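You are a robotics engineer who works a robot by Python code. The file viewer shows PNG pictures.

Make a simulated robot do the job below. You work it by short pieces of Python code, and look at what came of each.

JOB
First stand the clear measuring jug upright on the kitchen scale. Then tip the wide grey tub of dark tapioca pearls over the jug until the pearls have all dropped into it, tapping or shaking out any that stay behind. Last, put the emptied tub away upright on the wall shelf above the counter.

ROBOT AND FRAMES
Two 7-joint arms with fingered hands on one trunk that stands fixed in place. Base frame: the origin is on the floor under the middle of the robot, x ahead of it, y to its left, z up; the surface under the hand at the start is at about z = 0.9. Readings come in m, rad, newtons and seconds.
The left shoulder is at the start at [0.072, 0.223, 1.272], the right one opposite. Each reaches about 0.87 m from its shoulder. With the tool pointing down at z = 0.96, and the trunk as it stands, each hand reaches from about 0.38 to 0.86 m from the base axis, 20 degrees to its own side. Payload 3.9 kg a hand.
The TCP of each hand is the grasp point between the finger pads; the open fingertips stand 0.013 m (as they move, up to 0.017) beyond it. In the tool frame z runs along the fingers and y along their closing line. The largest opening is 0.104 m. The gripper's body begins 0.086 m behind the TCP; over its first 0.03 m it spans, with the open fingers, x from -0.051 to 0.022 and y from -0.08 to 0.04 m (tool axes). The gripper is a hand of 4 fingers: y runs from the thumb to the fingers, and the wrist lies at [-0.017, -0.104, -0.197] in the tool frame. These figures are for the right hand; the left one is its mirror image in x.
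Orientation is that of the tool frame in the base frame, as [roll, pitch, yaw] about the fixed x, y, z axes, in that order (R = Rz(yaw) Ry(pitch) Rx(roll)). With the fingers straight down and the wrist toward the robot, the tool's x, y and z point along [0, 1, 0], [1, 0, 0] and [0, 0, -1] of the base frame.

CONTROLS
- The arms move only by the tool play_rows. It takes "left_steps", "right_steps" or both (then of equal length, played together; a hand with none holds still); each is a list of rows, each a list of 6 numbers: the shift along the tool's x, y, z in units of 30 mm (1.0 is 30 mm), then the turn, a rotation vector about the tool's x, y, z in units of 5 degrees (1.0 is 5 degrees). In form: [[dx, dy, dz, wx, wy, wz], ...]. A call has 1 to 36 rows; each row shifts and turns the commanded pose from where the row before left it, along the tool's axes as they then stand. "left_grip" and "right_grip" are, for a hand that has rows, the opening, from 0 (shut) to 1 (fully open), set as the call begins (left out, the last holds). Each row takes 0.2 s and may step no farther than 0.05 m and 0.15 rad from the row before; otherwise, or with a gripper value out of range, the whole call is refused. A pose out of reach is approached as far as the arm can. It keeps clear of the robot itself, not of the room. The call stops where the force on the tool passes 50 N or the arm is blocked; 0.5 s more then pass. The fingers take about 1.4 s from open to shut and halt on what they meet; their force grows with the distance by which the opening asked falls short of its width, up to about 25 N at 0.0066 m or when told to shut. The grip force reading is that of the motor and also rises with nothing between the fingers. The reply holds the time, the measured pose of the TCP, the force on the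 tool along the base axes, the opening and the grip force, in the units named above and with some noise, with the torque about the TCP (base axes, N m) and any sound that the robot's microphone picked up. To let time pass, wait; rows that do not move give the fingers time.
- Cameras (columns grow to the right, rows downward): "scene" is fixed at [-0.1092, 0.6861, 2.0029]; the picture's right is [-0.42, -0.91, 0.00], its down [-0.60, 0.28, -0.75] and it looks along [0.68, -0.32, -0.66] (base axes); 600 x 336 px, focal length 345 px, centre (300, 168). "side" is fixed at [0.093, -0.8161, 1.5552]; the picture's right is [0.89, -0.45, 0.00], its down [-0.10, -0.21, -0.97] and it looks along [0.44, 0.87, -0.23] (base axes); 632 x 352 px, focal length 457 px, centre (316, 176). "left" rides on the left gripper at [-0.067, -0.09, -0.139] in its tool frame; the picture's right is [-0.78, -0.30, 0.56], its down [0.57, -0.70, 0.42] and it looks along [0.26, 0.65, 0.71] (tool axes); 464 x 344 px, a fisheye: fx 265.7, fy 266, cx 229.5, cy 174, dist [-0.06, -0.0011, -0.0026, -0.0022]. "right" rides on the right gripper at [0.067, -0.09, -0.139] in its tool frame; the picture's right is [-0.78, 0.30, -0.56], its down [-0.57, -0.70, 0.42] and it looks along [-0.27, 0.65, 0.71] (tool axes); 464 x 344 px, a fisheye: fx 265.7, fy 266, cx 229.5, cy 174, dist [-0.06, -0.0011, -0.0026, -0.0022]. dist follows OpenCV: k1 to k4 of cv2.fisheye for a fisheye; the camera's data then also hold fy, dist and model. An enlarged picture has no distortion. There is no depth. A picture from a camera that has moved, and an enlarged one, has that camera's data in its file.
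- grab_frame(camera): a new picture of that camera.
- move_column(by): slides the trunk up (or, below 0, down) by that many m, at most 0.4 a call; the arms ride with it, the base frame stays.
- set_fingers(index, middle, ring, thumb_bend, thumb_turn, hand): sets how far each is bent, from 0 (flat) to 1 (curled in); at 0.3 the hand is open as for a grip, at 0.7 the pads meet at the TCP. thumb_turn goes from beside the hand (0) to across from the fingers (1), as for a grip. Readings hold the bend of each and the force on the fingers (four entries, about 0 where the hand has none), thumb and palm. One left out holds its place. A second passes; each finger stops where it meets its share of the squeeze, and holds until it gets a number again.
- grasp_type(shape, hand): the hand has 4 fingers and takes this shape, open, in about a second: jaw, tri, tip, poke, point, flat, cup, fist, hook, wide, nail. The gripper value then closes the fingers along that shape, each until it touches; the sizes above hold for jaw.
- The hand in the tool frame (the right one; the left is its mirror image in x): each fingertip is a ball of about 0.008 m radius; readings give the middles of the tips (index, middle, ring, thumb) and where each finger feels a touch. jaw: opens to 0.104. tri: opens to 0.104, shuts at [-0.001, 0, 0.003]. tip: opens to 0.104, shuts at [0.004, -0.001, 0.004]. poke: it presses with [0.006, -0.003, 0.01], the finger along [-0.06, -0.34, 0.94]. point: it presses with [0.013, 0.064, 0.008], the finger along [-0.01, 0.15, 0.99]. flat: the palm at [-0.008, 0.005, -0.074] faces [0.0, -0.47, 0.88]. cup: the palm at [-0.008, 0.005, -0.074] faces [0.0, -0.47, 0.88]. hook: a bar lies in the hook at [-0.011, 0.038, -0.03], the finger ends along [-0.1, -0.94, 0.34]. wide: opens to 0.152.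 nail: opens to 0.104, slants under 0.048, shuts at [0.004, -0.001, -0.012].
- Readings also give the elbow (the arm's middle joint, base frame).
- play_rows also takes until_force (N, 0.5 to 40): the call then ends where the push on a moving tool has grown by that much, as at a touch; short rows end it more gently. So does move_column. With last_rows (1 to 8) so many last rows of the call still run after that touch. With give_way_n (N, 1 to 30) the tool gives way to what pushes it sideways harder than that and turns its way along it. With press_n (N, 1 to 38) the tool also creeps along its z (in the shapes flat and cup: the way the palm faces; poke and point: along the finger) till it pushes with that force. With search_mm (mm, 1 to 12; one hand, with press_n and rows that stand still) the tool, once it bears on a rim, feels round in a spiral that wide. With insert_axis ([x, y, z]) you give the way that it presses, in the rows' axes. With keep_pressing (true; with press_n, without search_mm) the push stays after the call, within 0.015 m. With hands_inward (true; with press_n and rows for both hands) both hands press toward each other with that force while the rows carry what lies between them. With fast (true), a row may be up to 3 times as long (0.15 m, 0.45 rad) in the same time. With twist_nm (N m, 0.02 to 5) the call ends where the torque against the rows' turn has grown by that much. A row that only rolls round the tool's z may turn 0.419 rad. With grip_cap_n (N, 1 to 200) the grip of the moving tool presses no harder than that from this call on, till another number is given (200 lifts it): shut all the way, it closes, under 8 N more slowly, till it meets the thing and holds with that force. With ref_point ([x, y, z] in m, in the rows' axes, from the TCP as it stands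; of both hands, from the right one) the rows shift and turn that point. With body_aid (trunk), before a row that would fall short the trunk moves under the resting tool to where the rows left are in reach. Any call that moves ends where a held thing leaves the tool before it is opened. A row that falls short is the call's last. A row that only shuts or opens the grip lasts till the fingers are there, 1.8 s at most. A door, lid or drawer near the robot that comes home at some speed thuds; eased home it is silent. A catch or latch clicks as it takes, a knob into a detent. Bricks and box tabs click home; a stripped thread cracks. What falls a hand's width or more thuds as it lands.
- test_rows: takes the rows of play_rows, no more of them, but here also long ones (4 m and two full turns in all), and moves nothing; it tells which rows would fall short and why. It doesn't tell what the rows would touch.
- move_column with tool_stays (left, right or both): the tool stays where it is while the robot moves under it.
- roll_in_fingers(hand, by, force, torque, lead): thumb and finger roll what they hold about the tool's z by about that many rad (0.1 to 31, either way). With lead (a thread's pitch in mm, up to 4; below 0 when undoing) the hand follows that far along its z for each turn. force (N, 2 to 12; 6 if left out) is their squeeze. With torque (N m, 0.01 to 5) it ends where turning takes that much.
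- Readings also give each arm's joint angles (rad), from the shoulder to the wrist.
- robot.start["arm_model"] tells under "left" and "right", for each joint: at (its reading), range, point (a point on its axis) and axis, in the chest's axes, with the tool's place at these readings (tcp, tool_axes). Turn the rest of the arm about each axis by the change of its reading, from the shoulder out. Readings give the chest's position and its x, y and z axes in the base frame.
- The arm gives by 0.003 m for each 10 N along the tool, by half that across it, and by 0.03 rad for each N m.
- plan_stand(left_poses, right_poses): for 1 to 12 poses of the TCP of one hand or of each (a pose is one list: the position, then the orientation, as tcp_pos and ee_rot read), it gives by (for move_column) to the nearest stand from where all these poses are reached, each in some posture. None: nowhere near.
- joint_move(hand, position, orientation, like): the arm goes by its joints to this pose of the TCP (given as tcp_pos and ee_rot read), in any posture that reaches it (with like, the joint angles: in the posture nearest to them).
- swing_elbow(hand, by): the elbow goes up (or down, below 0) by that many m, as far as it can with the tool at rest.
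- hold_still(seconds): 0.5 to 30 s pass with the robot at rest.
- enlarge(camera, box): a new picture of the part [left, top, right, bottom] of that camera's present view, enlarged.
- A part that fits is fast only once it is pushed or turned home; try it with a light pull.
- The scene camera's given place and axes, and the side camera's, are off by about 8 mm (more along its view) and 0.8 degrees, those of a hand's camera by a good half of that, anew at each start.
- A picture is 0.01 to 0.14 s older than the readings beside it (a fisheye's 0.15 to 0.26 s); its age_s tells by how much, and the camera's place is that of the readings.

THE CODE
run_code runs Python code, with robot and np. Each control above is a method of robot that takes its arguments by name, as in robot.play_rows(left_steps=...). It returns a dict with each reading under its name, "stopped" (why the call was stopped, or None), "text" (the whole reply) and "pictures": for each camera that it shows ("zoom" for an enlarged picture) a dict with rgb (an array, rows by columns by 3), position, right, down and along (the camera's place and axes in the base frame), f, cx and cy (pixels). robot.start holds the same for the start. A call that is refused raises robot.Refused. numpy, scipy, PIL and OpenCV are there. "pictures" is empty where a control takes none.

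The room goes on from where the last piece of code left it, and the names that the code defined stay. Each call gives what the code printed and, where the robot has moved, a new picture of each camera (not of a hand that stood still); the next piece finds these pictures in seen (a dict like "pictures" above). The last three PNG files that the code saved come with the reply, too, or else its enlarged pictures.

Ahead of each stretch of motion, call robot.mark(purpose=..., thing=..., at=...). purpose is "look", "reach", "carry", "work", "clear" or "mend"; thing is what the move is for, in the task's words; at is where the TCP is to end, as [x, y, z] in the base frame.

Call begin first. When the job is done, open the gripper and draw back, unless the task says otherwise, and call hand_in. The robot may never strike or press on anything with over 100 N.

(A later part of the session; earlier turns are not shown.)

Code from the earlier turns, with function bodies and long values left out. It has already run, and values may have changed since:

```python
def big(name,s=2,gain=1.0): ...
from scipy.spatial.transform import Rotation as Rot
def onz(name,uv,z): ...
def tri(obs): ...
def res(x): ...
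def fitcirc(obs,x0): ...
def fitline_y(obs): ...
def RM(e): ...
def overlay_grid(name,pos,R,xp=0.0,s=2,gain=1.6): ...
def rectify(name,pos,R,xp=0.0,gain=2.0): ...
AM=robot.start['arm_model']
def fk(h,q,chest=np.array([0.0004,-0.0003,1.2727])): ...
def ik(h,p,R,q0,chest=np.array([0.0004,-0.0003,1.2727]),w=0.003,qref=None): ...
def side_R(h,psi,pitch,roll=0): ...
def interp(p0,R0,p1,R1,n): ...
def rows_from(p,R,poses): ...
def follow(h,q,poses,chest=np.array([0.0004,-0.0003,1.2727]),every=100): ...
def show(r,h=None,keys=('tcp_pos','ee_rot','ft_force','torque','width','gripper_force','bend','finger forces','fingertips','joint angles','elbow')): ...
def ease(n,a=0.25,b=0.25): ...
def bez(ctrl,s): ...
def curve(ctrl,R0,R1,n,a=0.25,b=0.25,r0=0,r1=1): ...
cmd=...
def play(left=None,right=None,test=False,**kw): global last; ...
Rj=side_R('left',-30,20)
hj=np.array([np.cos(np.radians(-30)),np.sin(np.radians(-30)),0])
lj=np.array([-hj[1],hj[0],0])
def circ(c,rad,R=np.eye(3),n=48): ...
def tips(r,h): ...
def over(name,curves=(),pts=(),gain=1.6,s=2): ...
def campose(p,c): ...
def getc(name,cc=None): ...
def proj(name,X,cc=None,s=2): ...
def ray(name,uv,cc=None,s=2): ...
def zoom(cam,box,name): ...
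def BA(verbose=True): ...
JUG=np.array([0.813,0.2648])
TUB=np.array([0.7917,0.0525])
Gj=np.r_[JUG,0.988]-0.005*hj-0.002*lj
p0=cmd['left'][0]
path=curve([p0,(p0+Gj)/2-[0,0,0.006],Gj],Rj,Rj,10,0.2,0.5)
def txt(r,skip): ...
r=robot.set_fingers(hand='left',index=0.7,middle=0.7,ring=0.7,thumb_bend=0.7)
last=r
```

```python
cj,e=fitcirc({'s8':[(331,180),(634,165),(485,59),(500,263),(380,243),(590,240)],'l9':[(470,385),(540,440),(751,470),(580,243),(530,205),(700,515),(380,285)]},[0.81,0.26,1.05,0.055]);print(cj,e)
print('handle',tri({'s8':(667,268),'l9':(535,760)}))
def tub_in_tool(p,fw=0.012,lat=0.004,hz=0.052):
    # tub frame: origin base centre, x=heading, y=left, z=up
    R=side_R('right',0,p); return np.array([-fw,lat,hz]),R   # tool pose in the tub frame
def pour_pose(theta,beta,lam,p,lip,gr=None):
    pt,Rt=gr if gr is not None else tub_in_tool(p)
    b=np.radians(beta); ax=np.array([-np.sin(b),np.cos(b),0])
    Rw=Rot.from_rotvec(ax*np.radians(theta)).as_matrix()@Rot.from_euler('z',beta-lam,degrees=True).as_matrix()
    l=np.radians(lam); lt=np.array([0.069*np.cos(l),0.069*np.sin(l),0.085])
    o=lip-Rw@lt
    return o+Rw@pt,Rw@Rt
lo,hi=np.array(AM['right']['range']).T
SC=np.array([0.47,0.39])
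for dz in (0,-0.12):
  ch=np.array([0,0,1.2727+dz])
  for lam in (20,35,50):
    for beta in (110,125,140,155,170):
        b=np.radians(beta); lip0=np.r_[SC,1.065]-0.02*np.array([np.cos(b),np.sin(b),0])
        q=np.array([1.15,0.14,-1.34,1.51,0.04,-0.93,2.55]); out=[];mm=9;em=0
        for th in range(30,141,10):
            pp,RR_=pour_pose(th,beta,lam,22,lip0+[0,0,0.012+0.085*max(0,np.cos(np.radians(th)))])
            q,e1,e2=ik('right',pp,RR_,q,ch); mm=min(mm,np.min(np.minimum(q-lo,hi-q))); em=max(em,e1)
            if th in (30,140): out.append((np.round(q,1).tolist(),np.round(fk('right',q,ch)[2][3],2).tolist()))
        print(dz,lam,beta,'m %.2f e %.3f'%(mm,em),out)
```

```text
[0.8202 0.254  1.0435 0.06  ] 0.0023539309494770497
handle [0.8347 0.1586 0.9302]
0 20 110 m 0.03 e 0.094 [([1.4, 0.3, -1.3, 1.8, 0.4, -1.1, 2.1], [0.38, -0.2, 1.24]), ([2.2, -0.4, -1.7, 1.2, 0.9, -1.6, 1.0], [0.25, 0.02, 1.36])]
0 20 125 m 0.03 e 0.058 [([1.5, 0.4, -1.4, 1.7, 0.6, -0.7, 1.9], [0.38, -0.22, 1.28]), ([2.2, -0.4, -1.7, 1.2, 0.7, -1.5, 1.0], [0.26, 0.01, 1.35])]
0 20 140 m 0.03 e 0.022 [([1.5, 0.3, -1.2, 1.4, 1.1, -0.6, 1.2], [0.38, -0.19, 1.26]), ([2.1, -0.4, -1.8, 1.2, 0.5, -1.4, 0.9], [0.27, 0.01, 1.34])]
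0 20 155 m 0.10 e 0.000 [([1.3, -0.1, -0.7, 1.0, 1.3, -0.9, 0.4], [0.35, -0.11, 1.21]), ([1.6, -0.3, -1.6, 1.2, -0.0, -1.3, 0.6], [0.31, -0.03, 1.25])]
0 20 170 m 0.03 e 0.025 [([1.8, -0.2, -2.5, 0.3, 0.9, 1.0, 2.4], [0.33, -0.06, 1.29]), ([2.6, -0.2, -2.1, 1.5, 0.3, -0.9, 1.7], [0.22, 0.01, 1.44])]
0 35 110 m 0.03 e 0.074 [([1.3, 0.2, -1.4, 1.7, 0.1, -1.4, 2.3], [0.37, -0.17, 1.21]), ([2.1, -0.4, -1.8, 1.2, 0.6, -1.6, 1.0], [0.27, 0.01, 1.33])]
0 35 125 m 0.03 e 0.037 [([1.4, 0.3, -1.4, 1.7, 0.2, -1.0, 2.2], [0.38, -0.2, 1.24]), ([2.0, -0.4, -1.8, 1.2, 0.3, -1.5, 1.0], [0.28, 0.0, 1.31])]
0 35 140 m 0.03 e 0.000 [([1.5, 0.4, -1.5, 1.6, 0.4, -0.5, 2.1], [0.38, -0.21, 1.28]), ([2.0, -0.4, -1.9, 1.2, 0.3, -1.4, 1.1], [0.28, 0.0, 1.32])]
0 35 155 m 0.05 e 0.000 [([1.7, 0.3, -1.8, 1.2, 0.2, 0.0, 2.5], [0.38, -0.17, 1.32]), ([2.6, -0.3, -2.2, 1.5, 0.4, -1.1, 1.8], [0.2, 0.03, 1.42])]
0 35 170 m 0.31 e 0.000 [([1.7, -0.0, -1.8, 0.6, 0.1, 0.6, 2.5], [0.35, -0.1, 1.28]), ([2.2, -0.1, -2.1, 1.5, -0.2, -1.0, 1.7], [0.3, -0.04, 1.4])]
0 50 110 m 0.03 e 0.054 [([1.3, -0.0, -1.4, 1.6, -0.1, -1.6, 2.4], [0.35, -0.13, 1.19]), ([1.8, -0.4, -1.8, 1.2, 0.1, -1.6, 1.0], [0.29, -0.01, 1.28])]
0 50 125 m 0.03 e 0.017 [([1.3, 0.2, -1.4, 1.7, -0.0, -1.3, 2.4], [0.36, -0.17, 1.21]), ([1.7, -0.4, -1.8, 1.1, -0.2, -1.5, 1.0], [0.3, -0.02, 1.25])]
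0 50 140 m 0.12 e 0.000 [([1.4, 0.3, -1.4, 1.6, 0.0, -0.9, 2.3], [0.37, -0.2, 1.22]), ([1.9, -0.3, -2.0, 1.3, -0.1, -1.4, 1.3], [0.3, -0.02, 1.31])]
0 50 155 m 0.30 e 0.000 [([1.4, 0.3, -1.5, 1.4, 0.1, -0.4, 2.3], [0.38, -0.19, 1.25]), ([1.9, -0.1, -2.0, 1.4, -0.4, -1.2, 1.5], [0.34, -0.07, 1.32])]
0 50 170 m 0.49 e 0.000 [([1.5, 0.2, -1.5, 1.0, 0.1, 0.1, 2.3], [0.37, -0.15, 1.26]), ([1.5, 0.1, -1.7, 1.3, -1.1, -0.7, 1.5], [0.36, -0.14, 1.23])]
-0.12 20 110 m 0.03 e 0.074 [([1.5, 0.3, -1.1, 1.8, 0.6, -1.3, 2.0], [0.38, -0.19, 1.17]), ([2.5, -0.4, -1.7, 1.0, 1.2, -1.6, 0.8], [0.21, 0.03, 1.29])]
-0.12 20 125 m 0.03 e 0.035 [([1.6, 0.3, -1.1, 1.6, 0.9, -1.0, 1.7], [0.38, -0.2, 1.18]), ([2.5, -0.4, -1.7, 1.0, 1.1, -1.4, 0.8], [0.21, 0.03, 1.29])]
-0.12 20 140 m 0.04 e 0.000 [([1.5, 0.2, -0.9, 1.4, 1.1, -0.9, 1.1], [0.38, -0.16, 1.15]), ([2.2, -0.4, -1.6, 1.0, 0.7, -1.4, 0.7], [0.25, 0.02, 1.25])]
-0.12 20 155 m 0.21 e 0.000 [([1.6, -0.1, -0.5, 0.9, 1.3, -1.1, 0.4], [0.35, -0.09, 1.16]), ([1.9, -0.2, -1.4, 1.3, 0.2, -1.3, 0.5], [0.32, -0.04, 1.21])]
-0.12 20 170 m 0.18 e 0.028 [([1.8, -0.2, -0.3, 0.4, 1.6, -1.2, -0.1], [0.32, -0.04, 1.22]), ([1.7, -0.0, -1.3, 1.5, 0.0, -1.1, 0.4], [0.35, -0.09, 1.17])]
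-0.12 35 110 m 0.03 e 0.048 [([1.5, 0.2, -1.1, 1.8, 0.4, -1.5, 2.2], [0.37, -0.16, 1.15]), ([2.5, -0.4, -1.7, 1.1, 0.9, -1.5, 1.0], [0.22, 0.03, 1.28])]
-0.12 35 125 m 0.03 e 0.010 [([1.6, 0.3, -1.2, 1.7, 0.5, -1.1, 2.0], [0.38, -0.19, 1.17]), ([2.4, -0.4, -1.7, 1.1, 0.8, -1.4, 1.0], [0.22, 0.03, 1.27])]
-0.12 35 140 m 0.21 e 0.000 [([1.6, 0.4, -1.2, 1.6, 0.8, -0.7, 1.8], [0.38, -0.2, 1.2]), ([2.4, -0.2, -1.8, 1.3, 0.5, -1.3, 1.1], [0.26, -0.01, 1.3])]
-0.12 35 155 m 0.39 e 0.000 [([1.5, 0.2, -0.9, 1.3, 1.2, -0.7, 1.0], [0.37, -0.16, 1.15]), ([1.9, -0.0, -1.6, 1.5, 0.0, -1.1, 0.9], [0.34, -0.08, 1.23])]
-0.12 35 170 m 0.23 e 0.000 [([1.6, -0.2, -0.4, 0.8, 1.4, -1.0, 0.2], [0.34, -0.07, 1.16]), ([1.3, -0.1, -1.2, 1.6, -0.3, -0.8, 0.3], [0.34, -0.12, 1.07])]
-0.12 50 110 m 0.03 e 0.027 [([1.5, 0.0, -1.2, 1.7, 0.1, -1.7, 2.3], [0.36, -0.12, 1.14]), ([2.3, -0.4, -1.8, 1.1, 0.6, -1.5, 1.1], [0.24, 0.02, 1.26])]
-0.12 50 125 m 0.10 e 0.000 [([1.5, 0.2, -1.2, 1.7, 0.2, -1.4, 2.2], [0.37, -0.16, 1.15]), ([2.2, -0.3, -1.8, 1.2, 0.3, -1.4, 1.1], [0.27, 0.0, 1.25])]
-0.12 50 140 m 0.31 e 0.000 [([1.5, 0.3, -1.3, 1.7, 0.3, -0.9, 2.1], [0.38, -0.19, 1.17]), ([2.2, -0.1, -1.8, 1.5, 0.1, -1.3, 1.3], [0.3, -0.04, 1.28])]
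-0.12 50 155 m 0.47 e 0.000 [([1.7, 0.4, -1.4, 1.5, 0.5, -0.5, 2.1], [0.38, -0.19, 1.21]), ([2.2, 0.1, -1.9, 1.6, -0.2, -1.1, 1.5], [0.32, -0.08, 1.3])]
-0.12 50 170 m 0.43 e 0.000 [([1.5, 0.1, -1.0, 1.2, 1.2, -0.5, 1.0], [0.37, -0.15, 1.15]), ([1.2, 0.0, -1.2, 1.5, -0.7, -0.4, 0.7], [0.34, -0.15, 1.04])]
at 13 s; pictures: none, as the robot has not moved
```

```python
pm,Rm=np.array(last['left_tcp_pos']),RM(last['left_ee_rot'])
jt=Rm.T@(np.array([0.8202,0.254,0.8995])-pm)   # jug base centre in tool frame
Rs=side_R('left',-25,20)
SC=np.array([0.47,0.391])
Ps=np.r_[SC,0.920]-Rs@jt
print(jt,Ps)
p0=cmd['left'][0]
top=Ps+[0,0,0.018]
path=curve([p0,p0+[0,0,0.12],p0+[-0.06,0,0.17],[0.56,0.28,1.13],top+[0,-0.005,0.09],top],cmd['left'][1],Rs,26,0.25,0.3,0.2,0.9)
print(np.array([p+R@jt for p,R in path])[::2])
follow('left',np.array(last['left_joint angles']),path,every=6)
t=play(left=path,test=True)
if 'every row is in reach' in t['text']:
    robot.mark(purpose='carry',thing='clear measuring jug',at=[float(v) for v in Ps])
    r=play(left=path); txt(r,'right')
    zoom('scene',[240,205,380,325],'s9'); over('s9',[circ([*SC,1.083],0.0597),circ([*SC,0.938],0.048)],[],1.5)
    zoom('side',[170,205,330,325],'d9'); over('d9',[circ([*SC,1.083],0.0597),circ([*SC,0.938],0.048)],[],1.8)
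```

```text
[ 0.0754 -0.0042  0.0437] [0.4579 0.4013 1.0058]
[[0.8188 0.2543 0.9072]
 [0.8175 0.2543 0.9284]
 [0.8093 0.2546 0.9641]
 [0.7818 0.2569 1.004 ]
 [0.7388 0.2634 1.0277]
 [0.6913 0.2741 1.0376]
 [0.6437 0.2884 1.039 ]
 [0.5974 0.3063 1.0343]
 [0.5535 0.3276 1.0243]
 [0.5136 0.3521 1.0074]
 [0.4852 0.3745 0.9839]
 [0.4727 0.3871 0.9592]
 [0.4701 0.3907 0.9421]]
  [0.787 0.267 1.071] q [ 0.46  0.36 -0.21  1.39 -0.29 -0.63  2.11] err 0.000 0.000 el [0.23 0.3  1.04] wr [0.57 0.27 1.12]
  [0.656 0.292 1.125] q [ 0.12  0.47 -0.15  2.02 -0.19 -0.91  2.03] err 0.000 0.000 el [0.14 0.35 1.02] wr [0.44 0.29 1.18]
  [0.521 0.35  1.103] q [-0.39  0.48  0.02  2.37 -0.16 -0.77  2.  ] err 0.000 0.000 el [-0.02  0.35  1.03] wr [0.3  0.34 1.15]
  [0.459 0.4   1.035] q [-0.67  0.39  0.11  2.31 -0.14 -0.43  1.96] err 0.000 0.000 el [-0.1   0.32  1.05] wr [0.24 0.39 1.09]
  [0.458 0.401 1.024] q [-0.67  0.37  0.11  2.28 -0.15 -0.4   1.95] err 0.000 0.000 el [-0.1   0.32  1.05] wr [0.24 0.39 1.08]
left 26 rows, max step 0.025 m 0.006 rad
every row is in reach
left fingertips at the last pose, as now bent (base frame): [[0.486, 0.449, 1.035], [0.48, 0.449, 1.012], [0.47, 0.449, 0.991], [0.43, 0.341, 1.025]]
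left 26 rows, max step 0.025 m 0.006 rad
left pos err [-0.0007  0.0008 -0.0005] rot err [ 0.0053  0.0027 -0.0003]
time: 18.7
left_tcp_pos: [0.4572, 0.4021, 1.0233]
left_ee_rot: [3.131, 1.217, 2.695]
left_ft_force: [0.3, 0.1, -1.2]
left_torque: [0.05, 0.01, 0.0]
left_width: 0.1077
left_gripper_force: 18.0
left_shape: fingers
left_bend: [0.35, 0.35, 0.37, 0.36, 0.97]
left_finger forces: [5.2, 6.7, 6.4, 0.0, 16.9, 0.0]
left_fingertips: [[-0.012, 0.0557, 0.0009], [0.0104, 0.053, 0.0048], [0.0341, 0.0497, 0.0017], [0.0, -0.0657, -0.0014]]
left_touch: [[-0.0133, 0.0498, 0.0004], [0.011, 0.0479, 0.0038], [0.0331, 0.0451, 0.0027], [-0.0021, -0.0572, -0.0128]]
left_joint angles: [-0.667, 0.37, 0.108, 2.283, -0.15, -0.403, 1.948]
left_elbow: [-0.0979, 0.3163, 1.0505]
left joints allow a turn about the tool's z of: [6.283, -1.92]
chest position: [0.0005, -0.0003, 1.2722]
at 19 s; pictures: scene, left, side, s9.png, d9.png
```

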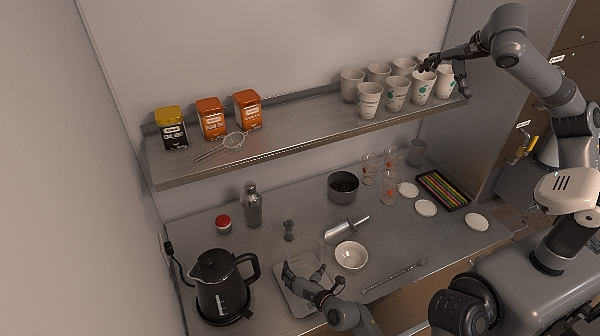

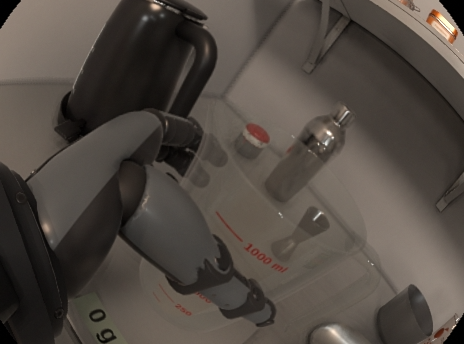

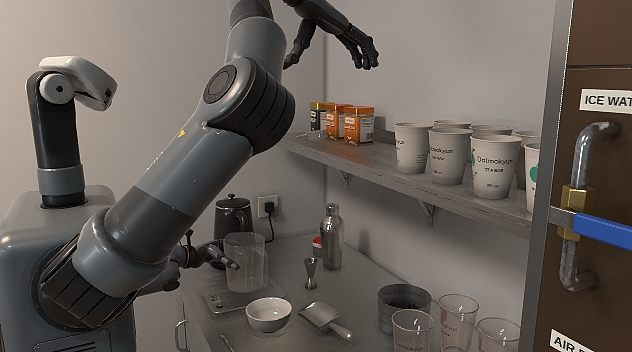

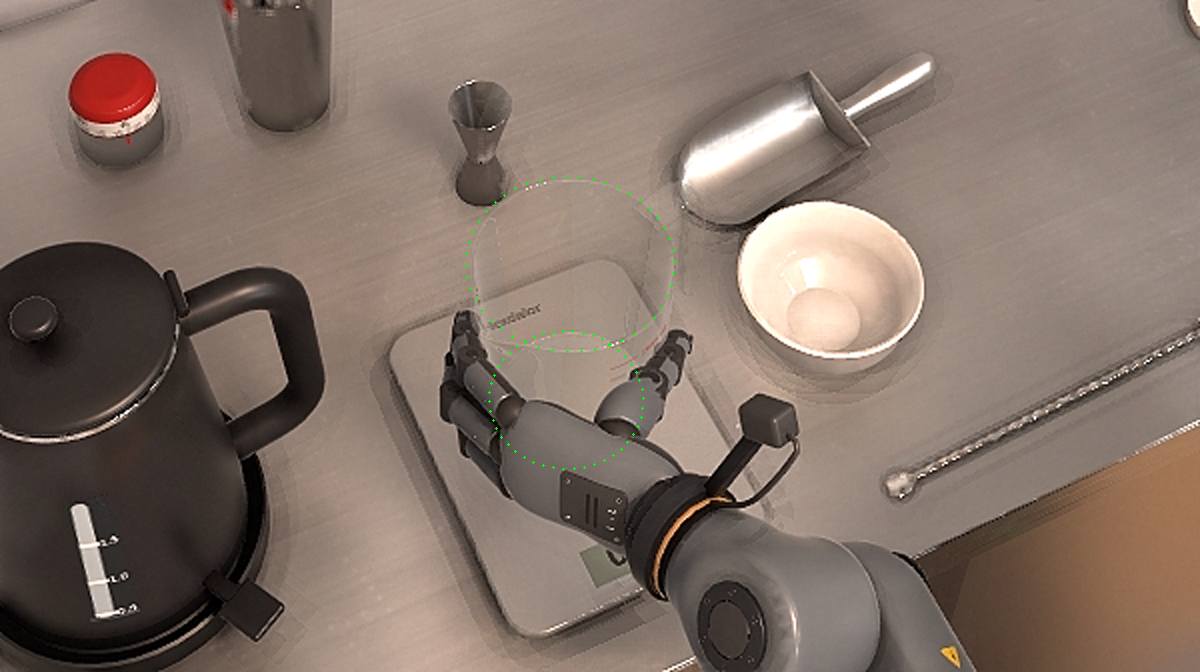

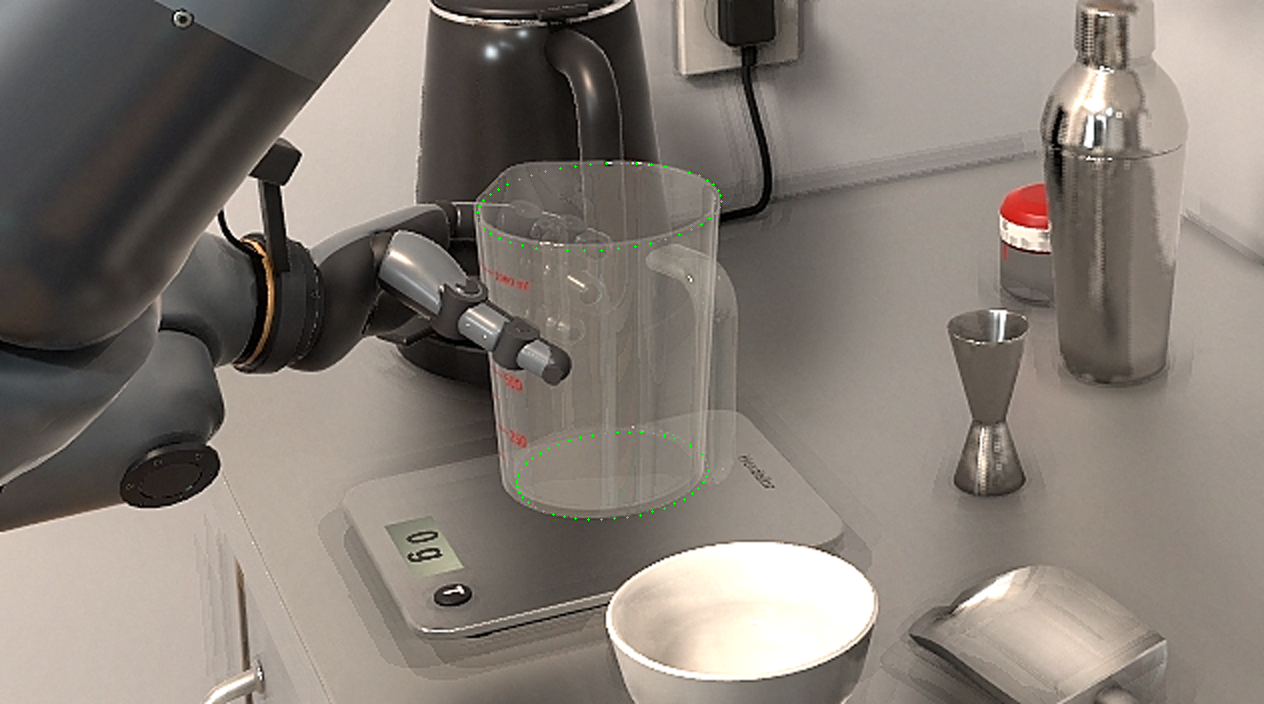

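```python
p0,R0=cmd['left']
zs=[0.005,0.010,0.014,0.0165,0.018,0.0195,0.021,0.0225,0.024]
r=play(left=[(p0-[0,0,z],R0) for z in zs],until_force=2.5); txt(r,'right')
zoom('side',[170,205,330,325],'d9'); over('d9',[circ([*SC,1.065],0.0597),circ([*SC,0.92],0.05)],[],1.8)
```

```text
left 9 rows, max step 0.005 m 0.000 rad
left pos err [-0.0004 -0.0014  0.0044] rot err [0.0031 0.0005 0.0019]
time: 20.9
left_tcp_pos: [0.4575, 0.3999, 1.0042]
left_ee_rot: [3.134, 1.22, 2.7]
left_ft_force: [-0.5, -0.1, -0.1]
left_torque: [0.09, -0.06, 0.03]
left_width: 0.1077
left_gripper_force: 17.5
left_shape: fingers
left_bend: [0.35, 0.35, 0.37, 0.36, 0.97]
left_finger forces: [5.5, 6.5, 6.2, 0.0, 16.9, 0.0]
left_fingertips: [[-0.012, 0.0557, 0.0009], [0.0104, 0.053, 0.0048], [0.0342, 0.0496, 0.0023], [0.0, -0.0657, -0.0014]]
left_touch: [[-0.0125, 0.0497, 0.0014], [0.0113, 0.0483, 0.0039], [0.0329, 0.0449, 0.0021], [-0.002, -0.0565, -0.0121]]
left_joint angles: [-0.663, 0.335, 0.091, 2.227, -0.194, -0.344, 1.953]
left_elbow: [-0.0977, 0.3044, 1.047]
left joints allow a turn about the tool's z of: [6.283, -2.094]
chest position: [0.0005, -0.0001, 1.2731]
stopped in row 9 (left hand): the force on the tool changed by as much as was asked; the commanded pose now lies on the row's line, as far along as the tool got
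at 21 s; pictures: scene, left, side, d9.png
```

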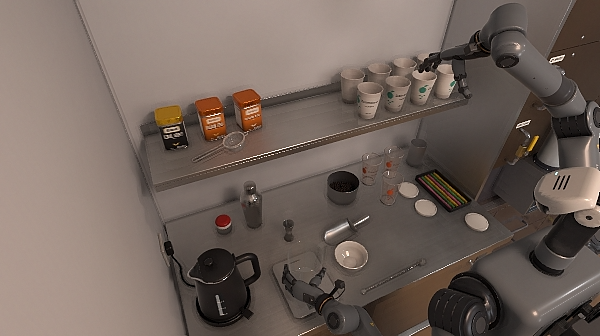

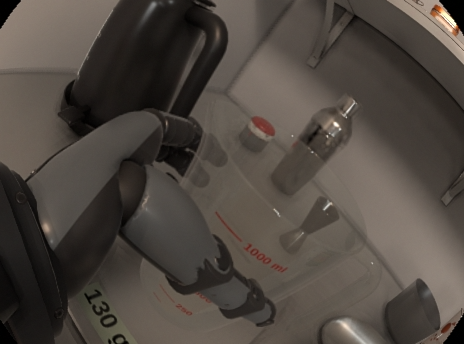

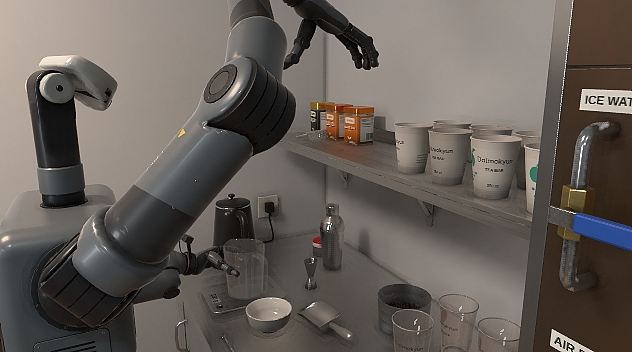

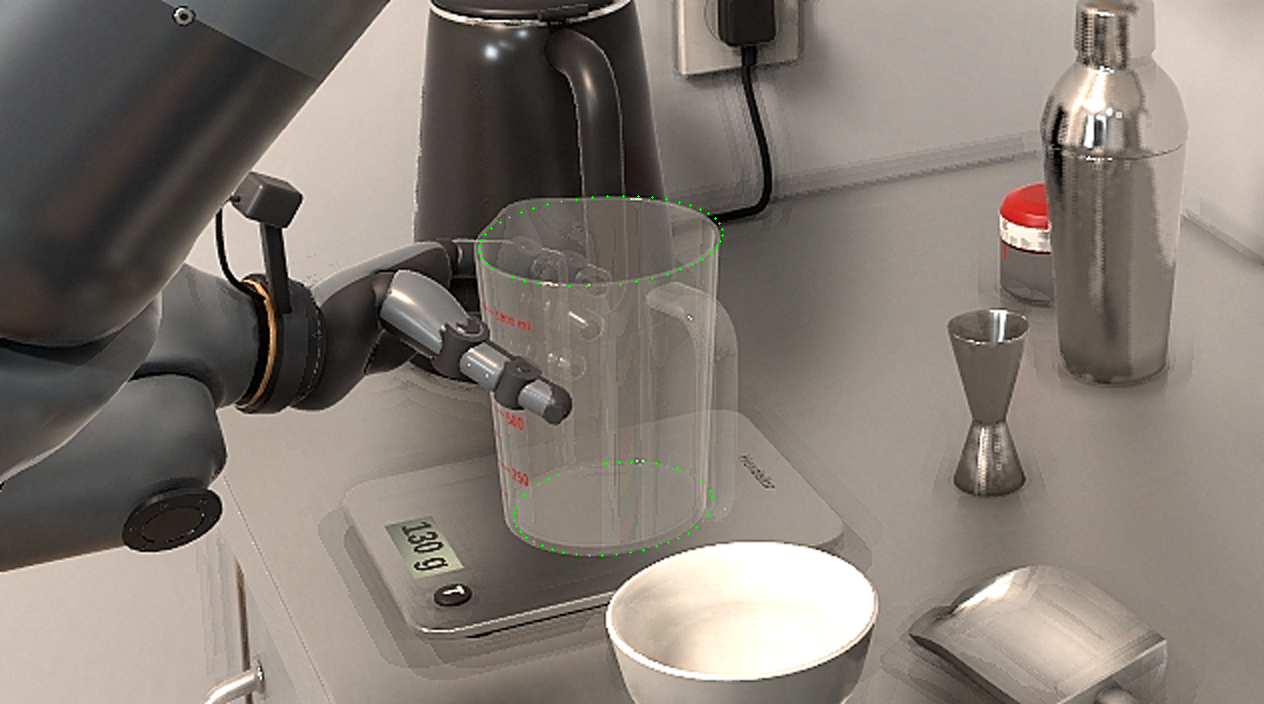

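```python
p7,R7=np.array([0.72,0.3095,1.0607]),RM([3.137,1.22,2.615])
for n,o in {'thMCP':{'s7':(583,385),'d7':(470,245)},'thIP':{'s7':(638,362),'d7':(528,290)},'thbase':{'s7':(515,412),'d7':(395,185)},
 'ixK':{'s7':(352,388),'d7':(440,143)},'ixPIP':{'s7':(265,345),'d7':(497,133)},'ixDIP':{'s7':(237,315),'d7':(540,137)},'cam':{'s7':(730,370),'d7':(275,52)}}.items():
    X=tri(o); print(n,R7.T@(X-p7),[np.round(proj(v,X)-uv) for v,uv in o.items()])
p9,R9=np.array([0.4572,0.4021,1.0233]),RM([3.131,1.217,2.695])
q8=[0.511,0.213,-0.108,1.03,-0.609,-0.349,2.285]; pts=fk('left',q8)[2]; print('wrist',pts[5],proj('d8',pts[5]),'elbow',pts[3])
o,d=ray('d8',(390,650)); X=o+d*((pts[5]-o)@d); print('forearm bottom',X)
o,d=ray('d8',(340,295)); X=o+d*((pts[5]-o)@d); print('wrist top',X)
print('scoop handle',tri({'s9':(920,68),'d3':(1068,620)}),tri({'s9':(850,108),'d3':(965,558)}),'scoop corners',tri({'s9':(869,147),'d3':(895,568)}),'scoop top',onz('s9',(820,130),0.94))
print('left wall',onz('r4',(290,483),0.9),onz('r4',(100,525),0.9))
zoom('scene',[320,130,520,260],'s10'); over('s10',[circ([*TUB,0.9842],0.069),circ([*TUB,0.9],0.063),circ([0.6785,-0.116,1.031],0.047),circ([0.819,-0.108,1.032],0.047)],[],1.5)
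print('right panel',onz('l5',(700,455),0.9),onz('l5',(900,487),0.9))
zoom('right',[90,150,190,250],'r10'); over('r10',[circ([*TUB,0.9842],0.069),circ([*TUB,0.9],0.063),circ([0.6785,-0.116,1.031],0.047),circ([0.819,-0.108,1.032],0.047)],[],1.7)
```

```text
thMCP [-0.0082 -0.0502 -0.0516] [array([1., 5.]), array([ 3., -3.])]
thIP [-0.0055 -0.0686 -0.0246] [array([1., 5.]), array([ 3., -3.])]
thbase [-0.014  -0.0286 -0.0879] [array([1., 5.]), array([ 3., -3.])]
ixK [-0.0144  0.0304 -0.0742] [array([-0., -2.]), array([-1.,  1.])]
ixPIP [-0.016   0.0646 -0.0499] [array([-0., -1.]), array([-1.,  1.])]
ixDIP [-0.0169  0.0777 -0.0302] [array([ 0., -0.]), array([-0., -0.])]
cam [-0.0727 -0.1    -0.1544] [array([-1., -4.]), array([-2.,  2.])]
wrist [0.5915 0.2692 1.0384] [353.0216 397.4569] elbow [0.2469 0.2648 1.0409]
forearm bottom [0.584  0.2222 0.9521]
wrist top [0.5936 0.2848 1.076 ]
scoop handle [0.6135 0.0365 0.9298] [0.602  0.1025 0.9273] scoop corners [0.5687 0.108  0.9273] scoop top [0.587  0.1385 0.94  ]
left wall [0.9566 0.8077 0.9   ] [0.6831 0.813  0.9   ]
right panel [ 0.8294 -0.4675  0.9   ] [ 0.606  -0.4735  0.9   ]
at 21 s; pictures: s10.png, r10.png
```

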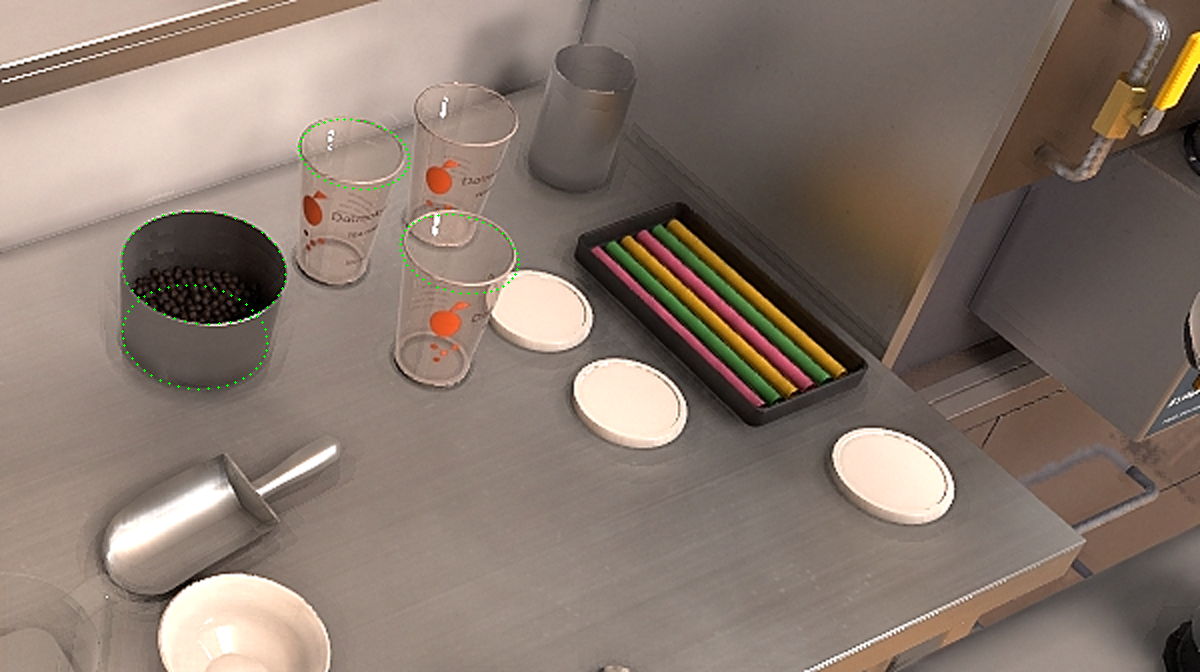

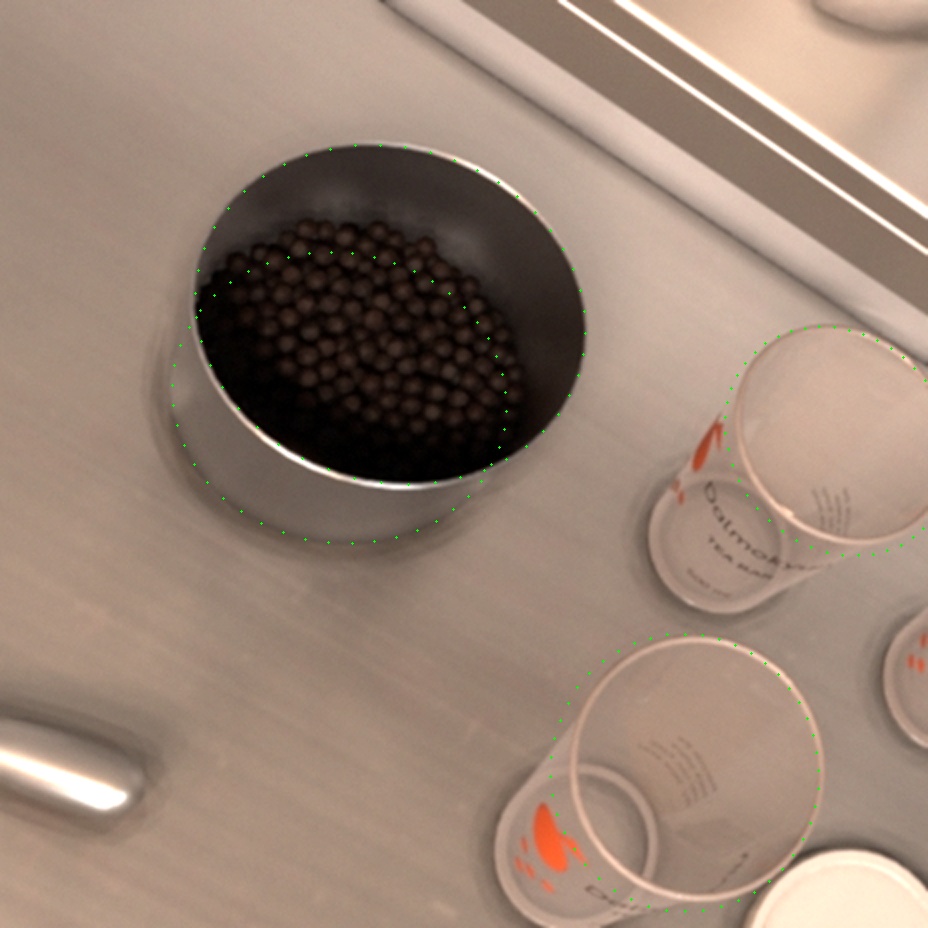

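```python
def lerp(a,b,t): return np.array(a)*(1-t)+np.array(b)*t
def thumb_pts(t):  # t=0 wide, 1 jaw
    return [((0.014,-0.029,-0.088),0.014),(lerp((0.008,-0.050,-0.051),(0.008,-0.046,-0.049),t),0.0105),(lerp((0.005,-0.068,-0.0235),(0.005,-0.056,-0.018),t),0.008),
            (lerp((0,-0.084,-0.016),(0,-0.060,0.001),t)+np.array([0,-0.002,0.003])*4*t*(1-t),0.008)]
FX=[(0.014,0.015,0.0,0.0),(-0.010,-0.0106,0.001,0.002),(-0.034,-0.037,0.0,-0.003)]
def finger_pts(i,t):
    k,tx,dy,dz=FX[i]
    return [((k,0.030,-0.076),0.009),(lerp((k,0.066,-0.050+dz),(k,0.055,-0.039+dz),t),0.008),(lerp((tx,0.079+dy,-0.029+dz),(tx,0.060+dy,-0.013+dz),t),0.008),
            (lerp((tx,0.083+dy,-0.0147+dz),(tx,0.059+dy,0.003+dz),t)+np.array([0,0.001,0.002])*4*t*(1-t),0.008)]
def chain(pp,n=6):
    X=[];r=[]
    for (a,ra),(b,rb) in zip(pp[:-1],pp[1:]):
        for s in np.linspace(0,1,n): X.append(lerp(a,b,s)); r.append(ra*(1-s)+rb*s)
    return np.array(X),np.array(r)
PALM=np.array([(x,y,z) for x in np.linspace(-0.036,0.012,5) for y,z in ((0.018,-0.080),(0.008,-0.085),(-0.01,-0.095),(-0.03,-0.104),(-0.05,-0.108))]); PR=np.full(len(PALM),0.012)
def sdf(X,R0,R1,H):
    rho=np.hypot(X[:,0],X[:,1]); z=X[:,2]; Rz=R0+(R1-R0)*np.clip(z,0,H)/H
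    dr=rho-Rz; dz=np.maximum(z-H,-z)
    return np.where((dr>0)&(dz>0),np.hypot(dr,dz),np.maximum(dr,dz))
def grasp_eval(pt,Rt,dims=(0.064,0.069,0.085)):
    W=lambda X:X@Rt.T+pt
    out={'palm':(sdf(W(PALM),*dims)-PR).min()}
    ang=[];ts=[];hs=[];op=[]
    for f in [thumb_pts]+[(lambda t,i=i:finger_pts(i,t)) for i in range(3)]:
        for j,t in enumerate(np.arange(0,1.6,0.04)):
            X,r=chain(f(t)); Xw=W(X); d=sdf(Xw,*dims)-r
            if j==0: op.append(d.min())
            if d.min()<=0: break
        c=Xw[d.argmin()]; ang.append(np.degrees(np.arctan2(-c[0],abs(c[1])))); ts.append(t); hs.append(c[2])
    out.update(ang=np.round(ang),t=np.round(ts,2),h=np.round(hs,3),open=np.round(op,4)); return out
print('jug check',grasp_eval(np.array([-0.0033,0.0017,0.0859]),side_R('right',0,20),(0.05,0.0597,0.145)))
print('jug final',grasp_eval(np.array([-0.015,-0.004,0.0859]),side_R('right',0,20),(0.05,0.0597,0.145)))
res_=[]
for p in (20,28,36,45):
  for roll in (-12,0,12):
    Rt=side_R('right',0,p,roll); best=None
    for hz in (0.045,0.055,0.065):
      for lat in (0.003,0.007,0.011):
        for fw in np.arange(0.002,0.04,0.002):
            pt=np.array([-fw,lat,hz])
            W=lambda X:X@Rt.T+pt
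            if (sdf(W(PALM),0.064,0.069,0.085)-PR).min()<0: continue
            if min((sdf(W(chain(f)[0]),0.064,0.069,0.085)-chain(f)[1]).min() for f in [thumb_pts(0)]+[finger_pts(i,0) for i in range(3)])<0: continue
            g=grasp_eval(pt,Rt); w=g['ang'][0]+g['ang'][1:].mean()
            if g['h'].max()<0.081 and (best is None or w<best[0]): best=(w,pt,g)
            break
    print(p,roll,'wrist dz %.3f'%(Rt@[-0.017,-0.104,-0.197])[2],best)
```

```text
jug check {'palm': np.float64(0.005805302922580111), 'ang': array([34.,  4.,  4., 16.]), 't': array([0.52, 0.72, 0.84, 0.96]), 'h': array([0.105, 0.102, 0.075, 0.051]), 'open': array([0.003 , 0.007 , 0.0148, 0.0249])}
jug final {'palm': np.float64(0.018507155929257644), 'ang': array([30.,  7., 12., 25.]), 't': array([0.68, 0.96, 1.12, 1.28]), 'h': array([0.097, 0.099, 0.074, 0.05 ]), 'open': array([0.0066, 0.0199, 0.0277, 0.0358])}
20 -12 wrist dz 0.031 (np.float64(48.33333333333333), array([-0.026,  0.007,  0.045]), {'palm': np.float64(0.015290194270133912), 'ang': array([24., 22., 22., 29.]), 't': array([0.96, 0.04, 0.4 , 0.8 ]), 'h': array([0.033, 0.08 , 0.051, 0.024]), 'open': array([0.015 , 0.    , 0.0098, 0.0215])})
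20 0 wrist dz 0.051 (np.float64(45.0), array([-0.016,  0.011,  0.045]), {'palm': np.float64(0.006432215956874609), 'ang': array([22., 18., 21., 30.]), 't': array([0.92, 0.04, 0.2 , 0.44]), 'h': array([0.054, 0.064, 0.038, 0.013]), 'open': array([0.0077, 0.0003, 0.0052, 0.0121])})
20 12 wrist dz 0.072 (np.float64(64.66666666666667), array([-0.012,  0.011,  0.045]), {'palm': np.float64(0.004231416966128023), 'ang': array([38., 19., 25., 36.]), 't': array([0.04, 0.12, 0.12, 0.24]), 'h': array([ 0.078,  0.047,  0.023, -0.   ]), 'open': array([0.    , 0.0032, 0.0033, 0.0061])})
28 -12 wrist dz 0.059 (np.float64(58.33333333333333), array([-0.032,  0.007,  0.045]), {'palm': np.float64(0.016975632597706063), 'ang': array([30., 23., 25., 37.]), 't': array([1.08, 0.04, 0.48, 1.  ]), 'h': array([0.034, 0.079, 0.05 , 0.024]), 'open': array([0.018 , 0.0004, 0.0117, 0.0253])})
28 0 wrist dz 0.077 (np.float64(48.33333333333333), array([-0.02 ,  0.011,  0.045]), {'palm': np.float64(0.006216297153544811), 'ang': array([22., 19., 24., 36.]), 't': array([0.96, 0.04, 0.28, 0.6 ]), 'h': array([0.053, 0.065, 0.039, 0.015]), 'open': array([0.0075, 0.0007, 0.007 , 0.0162])})
28 12 wrist dz 0.097 (np.float64(73.0), array([-0.028,  0.003,  0.045]), {'palm': np.float64(0.015797242151802202), 'ang': array([39., 24., 32., 46.]), 't': array([0.16, 0.6 , 0.68, 0.92]), 'h': array([0.077, 0.046, 0.023, 0.002]), 'open': array([0.0011, 0.0167, 0.0195, 0.0261])})
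36 -12 wrist dz 0.085 (np.float64(65.0), array([-0.036,  0.007,  0.045]), {'palm': np.float64(0.01816920703316838), 'ang': array([34., 22., 28., 43.]), 't': array([1.16, 0.04, 0.52, 1.16]), 'h': array([0.035, 0.079, 0.05 , 0.024]), 'open': array([0.0187, 0.0001, 0.0127, 0.028 ])})
36 0 wrist dz 0.102 (np.float64(51.33333333333333), array([-0.024,  0.011,  0.045]), {'palm': np.float64(0.009167904635721019), 'ang': array([22., 20., 27., 41.]), 't': array([1.  , 0.08, 0.36, 0.76]), 'h': array([0.05 , 0.065, 0.039, 0.017]), 'open': array([0.0067, 0.0007, 0.0089, 0.0203])})
36 12 wrist dz 0.120 None
45 -12 wrist dz 0.112 None
45 0 wrist dz 0.127 None
45 12 wrist dz 0.143 None
at 21 s; pictures: none, as the robot has not moved
```

```python
def arm_spheres(h,q,ch=np.array([0.0004,-0.0003,1.2727])):
    m=AM[h]; T=np.eye(4); pts=[];ax=[]
    for i in range(7):
        a=np.array(m['axis'][i]);a=a/np.linalg.norm(a);p=np.array(m['point'][i])
        pts.append(T[:3,:3]@p+T[:3,3]+ch); ax.append(T[:3,:3]@a)
        Ri=Rot.from_rotvec(a*(q[i]-m['at'][i])).as_matrix(); Ti=np.eye(4);Ti[:3,:3]=Ri;Ti[:3,3]=p-Ri@p;T=T@Ti
    w=pts[5]; fe=pts[4]+ax[4]*((w-pts[4])@ax[4]); u=(w-fe)/np.linalg.norm(w-fe)
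    X=[lerp(pts[4],fe,s) for s in np.linspace(0,1,8)]+[w,w+0.01*u,pts[6],pts[3],lerp(pts[3],pts[4],0.5)]
    r=list(np.linspace(0.045,0.036,8))+[0.043,0.043,0.038,0.065,0.055]
    return np.array(X),np.array(r)
def hand_spheres(h,p,R,t=0,tt=None):
    Xs=[];rs=[]
    for f in [thumb_pts(t if tt is None else tt)]+[finger_pts(i,t) for i in range(3)]:
        X,r=chain(f,4); Xs.append(X); rs.append(r+0.002)
    Xs+= [PALM,PALM+[0,0.008,-0.012],[[0.073,-0.1,-0.152],[0.04,-0.09,-0.145]]]; rs+=[PR+0.003,PR+0.003,[0.024,0.012]]
    X=np.vstack(Xs)*([1,1,1] if h=='right' else [-1,1,1])
    return X@R.T+p,np.concatenate(rs)
def seg(X,a,b):
    a=np.array(a);b=np.array(b);s=np.clip((X-a)@(b-a)/((b-a)@(b-a)),0,1); return np.linalg.norm(X-a-s[:,None]*(b-a),axis=1)
def box(X,lo,hi):
    d=np.maximum(np.array(lo)-X,X-np.array(hi)); return np.linalg.norm(np.maximum(d,0),axis=1)+np.minimum(d.max(1),0)
OBS={'cupA':lambda X:sdf(X-[0.682,-0.115,0.9],0.031,0.045,0.132),'cupB':lambda X:sdf(X-[0.822,-0.106,0.9],0.031,0.045,0.132),
 'scoopH':lambda X:seg(X,[0.602,0.10,0.927],[0.614,0.036,0.93])-0.012,'scoop':lambda X:box(X,[0.555,0.105,0.9],[0.64,0.23,0.952]),
 'counter':lambda X:box(X,[0.307,-0.8,0],[0.96,0.82,0.9]),'shelf':lambda X:box(X,[0.695,-0.47,1.292],[0.96,0.8,1.331]),
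 'bowl':lambda X:sdf(X-[0.466,0.2,0.9],0.05,0.062,0.06),'jug':lambda X:sdf(X-[0.47,0.39,0.92],0.05,0.061,0.146),
 'jugH':lambda X:seg(X,[0.49,0.295,0.95],[0.49,0.30,1.04])-0.015,'jigger':lambda X:sdf(X-[0.669,0.364,0.9],0.022,0.022,0.09),
 'kettle':lambda X:np.minimum(sdf(X-[0.50,0.665,0.9],0.10,0.065,0.28),seg(X,[0.506,0.547,0.98],[0.506,0.547,1.11])-0.016),
 'panel':lambda X:box(X,[0.5,-0.52,0],[0.96,-0.465,2.3]),'wallL':lambda X:0.808-X[:,1],'pcups':lambda X:box(X,[0.715,-0.46,1.33],[0.93,0.055,1.44]),
 'tins':lambda X:box(X,[0.83,0.378,1.33],[0.93,0.8,1.45]),'back':lambda X:0.95-X[:,0]}
def clear(X,r,lim=0.04):
    return {k:round(float(d),3) for k,f in OBS.items() for d in [(f(X)-r).min()] if d<lim}
def check(h,q,poses,t=0,extra=None,lim=0.04,ch=np.array([0.0004,-0.0003,1.2727])):
    lo,hi=np.array(AM[h]['range']).T; worst={};mm=9;em=0
    for p,R in poses:
        q,e1,e2=ik(h,p,R,q,ch); mm=min(mm,np.min(np.minimum(q-lo,hi-q))); em=max(em,e1)
        parts={'a':arm_spheres(h,q,ch),'h':hand_spheres(h,p,R,t)}
        if extra is not None: parts['o']=(extra@R.T+p,0)
        for n,(X,r) in parts.items():
            for k,d in clear(X,r,lim).items(): worst[n+':'+k]=min(worst.get(n+':'+k,9),d)
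    return q,round(mm,2),round(em,4),worst
def tubgrasp(psi,p,fw,lat,hz,roll=0):
    Rz=Rot.from_euler('z',psi,degrees=True).as_matrix(); return np.r_[TUB,0.9]+Rz@[-fw,lat,hz],side_R('right',psi,p,roll),Rz[:,0]
qR0=np.array(last['right_joint angles'])
for psi in (20,30,40):
    for p,fw in ((28,0.02),(36,0.024),(42,0.028)):
        G,Rt,hh=tubgrasp(psi,p,fw,0.011,0.048)
        pre=G-0.06*hh+[0,0,0.075]
        path=curve([cmd['right'][0],[0.53,-0.04,1.25],pre-0.10*hh+[0,0,0.10],pre],cmd['right'][1],Rt,14,0.15,0.2,0,0.92)+interp(pre,Rt,G,Rt,5)
        q,mm,em,w=check('right',qR0,path); print(psi,p,np.round(q,2),mm,em,w)
```

```text
20 28 [ 0.89 -0.3  -0.39  0.4  -1.12 -0.93  2.97] 0.03 0.0018 {'h:cupA': -0.005, 'a:scoop': -0.006, 'a:bowl': 0.034, 'h:cupB': 0.038, 'h:scoopH': 0.024, 'h:scoop': 0.029, 'h:counter': 0.014, 'a:scoopH': 0.028, 'a:counter': 0.035}
20 36 [ 1.09 -0.05 -1.34  0.61 -0.   -1.16  2.97] 0.03 0.0 {'h:cupA': -0.003, 'h:cupB': 0.038, 'a:scoop': 0.013, 'h:counter': 0.018, 'h:scoopH': 0.038, 'h:scoop': 0.036}
20 42 [ 1.24  0.02 -1.6   0.71  0.38 -1.21  2.96] 0.03 0.0 {'h:cupA': -0.001, 'h:cupB': 0.039, 'h:counter': 0.022, 'a:scoop': 0.032}
30 28 [ 0.89  0.04 -1.08  0.74 -0.47 -0.95  2.97] 0.03 0.0 {'h:cupA': -0.011, 'h:cupB': 0.028, 'h:scoopH': 0.022, 'h:counter': 0.014, 'a:scoopH': 0.025, 'a:scoop': 0.027, 'a:counter': 0.033}
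30 36 [ 1.11  0.17 -1.47  0.88  0.06 -1.07  2.97] 0.03 0.0 {'h:cupA': -0.014, 'h:cupB': 0.028, 'h:counter': 0.018, 'a:scoop': 0.039, 'h:scoopH': 0.035}
30 42 [ 1.26  0.2  -1.68  0.95  0.36 -1.1   2.97] 0.03 0.0 {'h:cupA': -0.014, 'h:cupB': 0.028, 'h:counter': 0.022}
40 28 [ 0.91  0.21 -1.21  0.89 -0.37 -0.81  2.97] 0.03 0.0 {'h:shelf': 0.04, 'h:cupA': -0.013, 'h:cupB': 0.014, 'h:scoopH': 0.03, 'h:counter': 0.014, 'a:scoopH': 0.029, 'a:counter': 0.033}
40 36 [ 1.13  0.31 -1.55  1.01  0.05 -0.91  2.97] 0.03 0.0 {'h:cupA': -0.011, 'h:cupB': 0.014, 'h:counter': 0.018}
40 42 [ 1.24  0.33 -1.68  1.06  0.28 -0.94  2.91] 0.09 0.0 {'h:cupA': -0.009, 'h:cupB': 0.014, 'h:counter': 0.022}
at 21 s; pictures: none, as the robot has not moved
```

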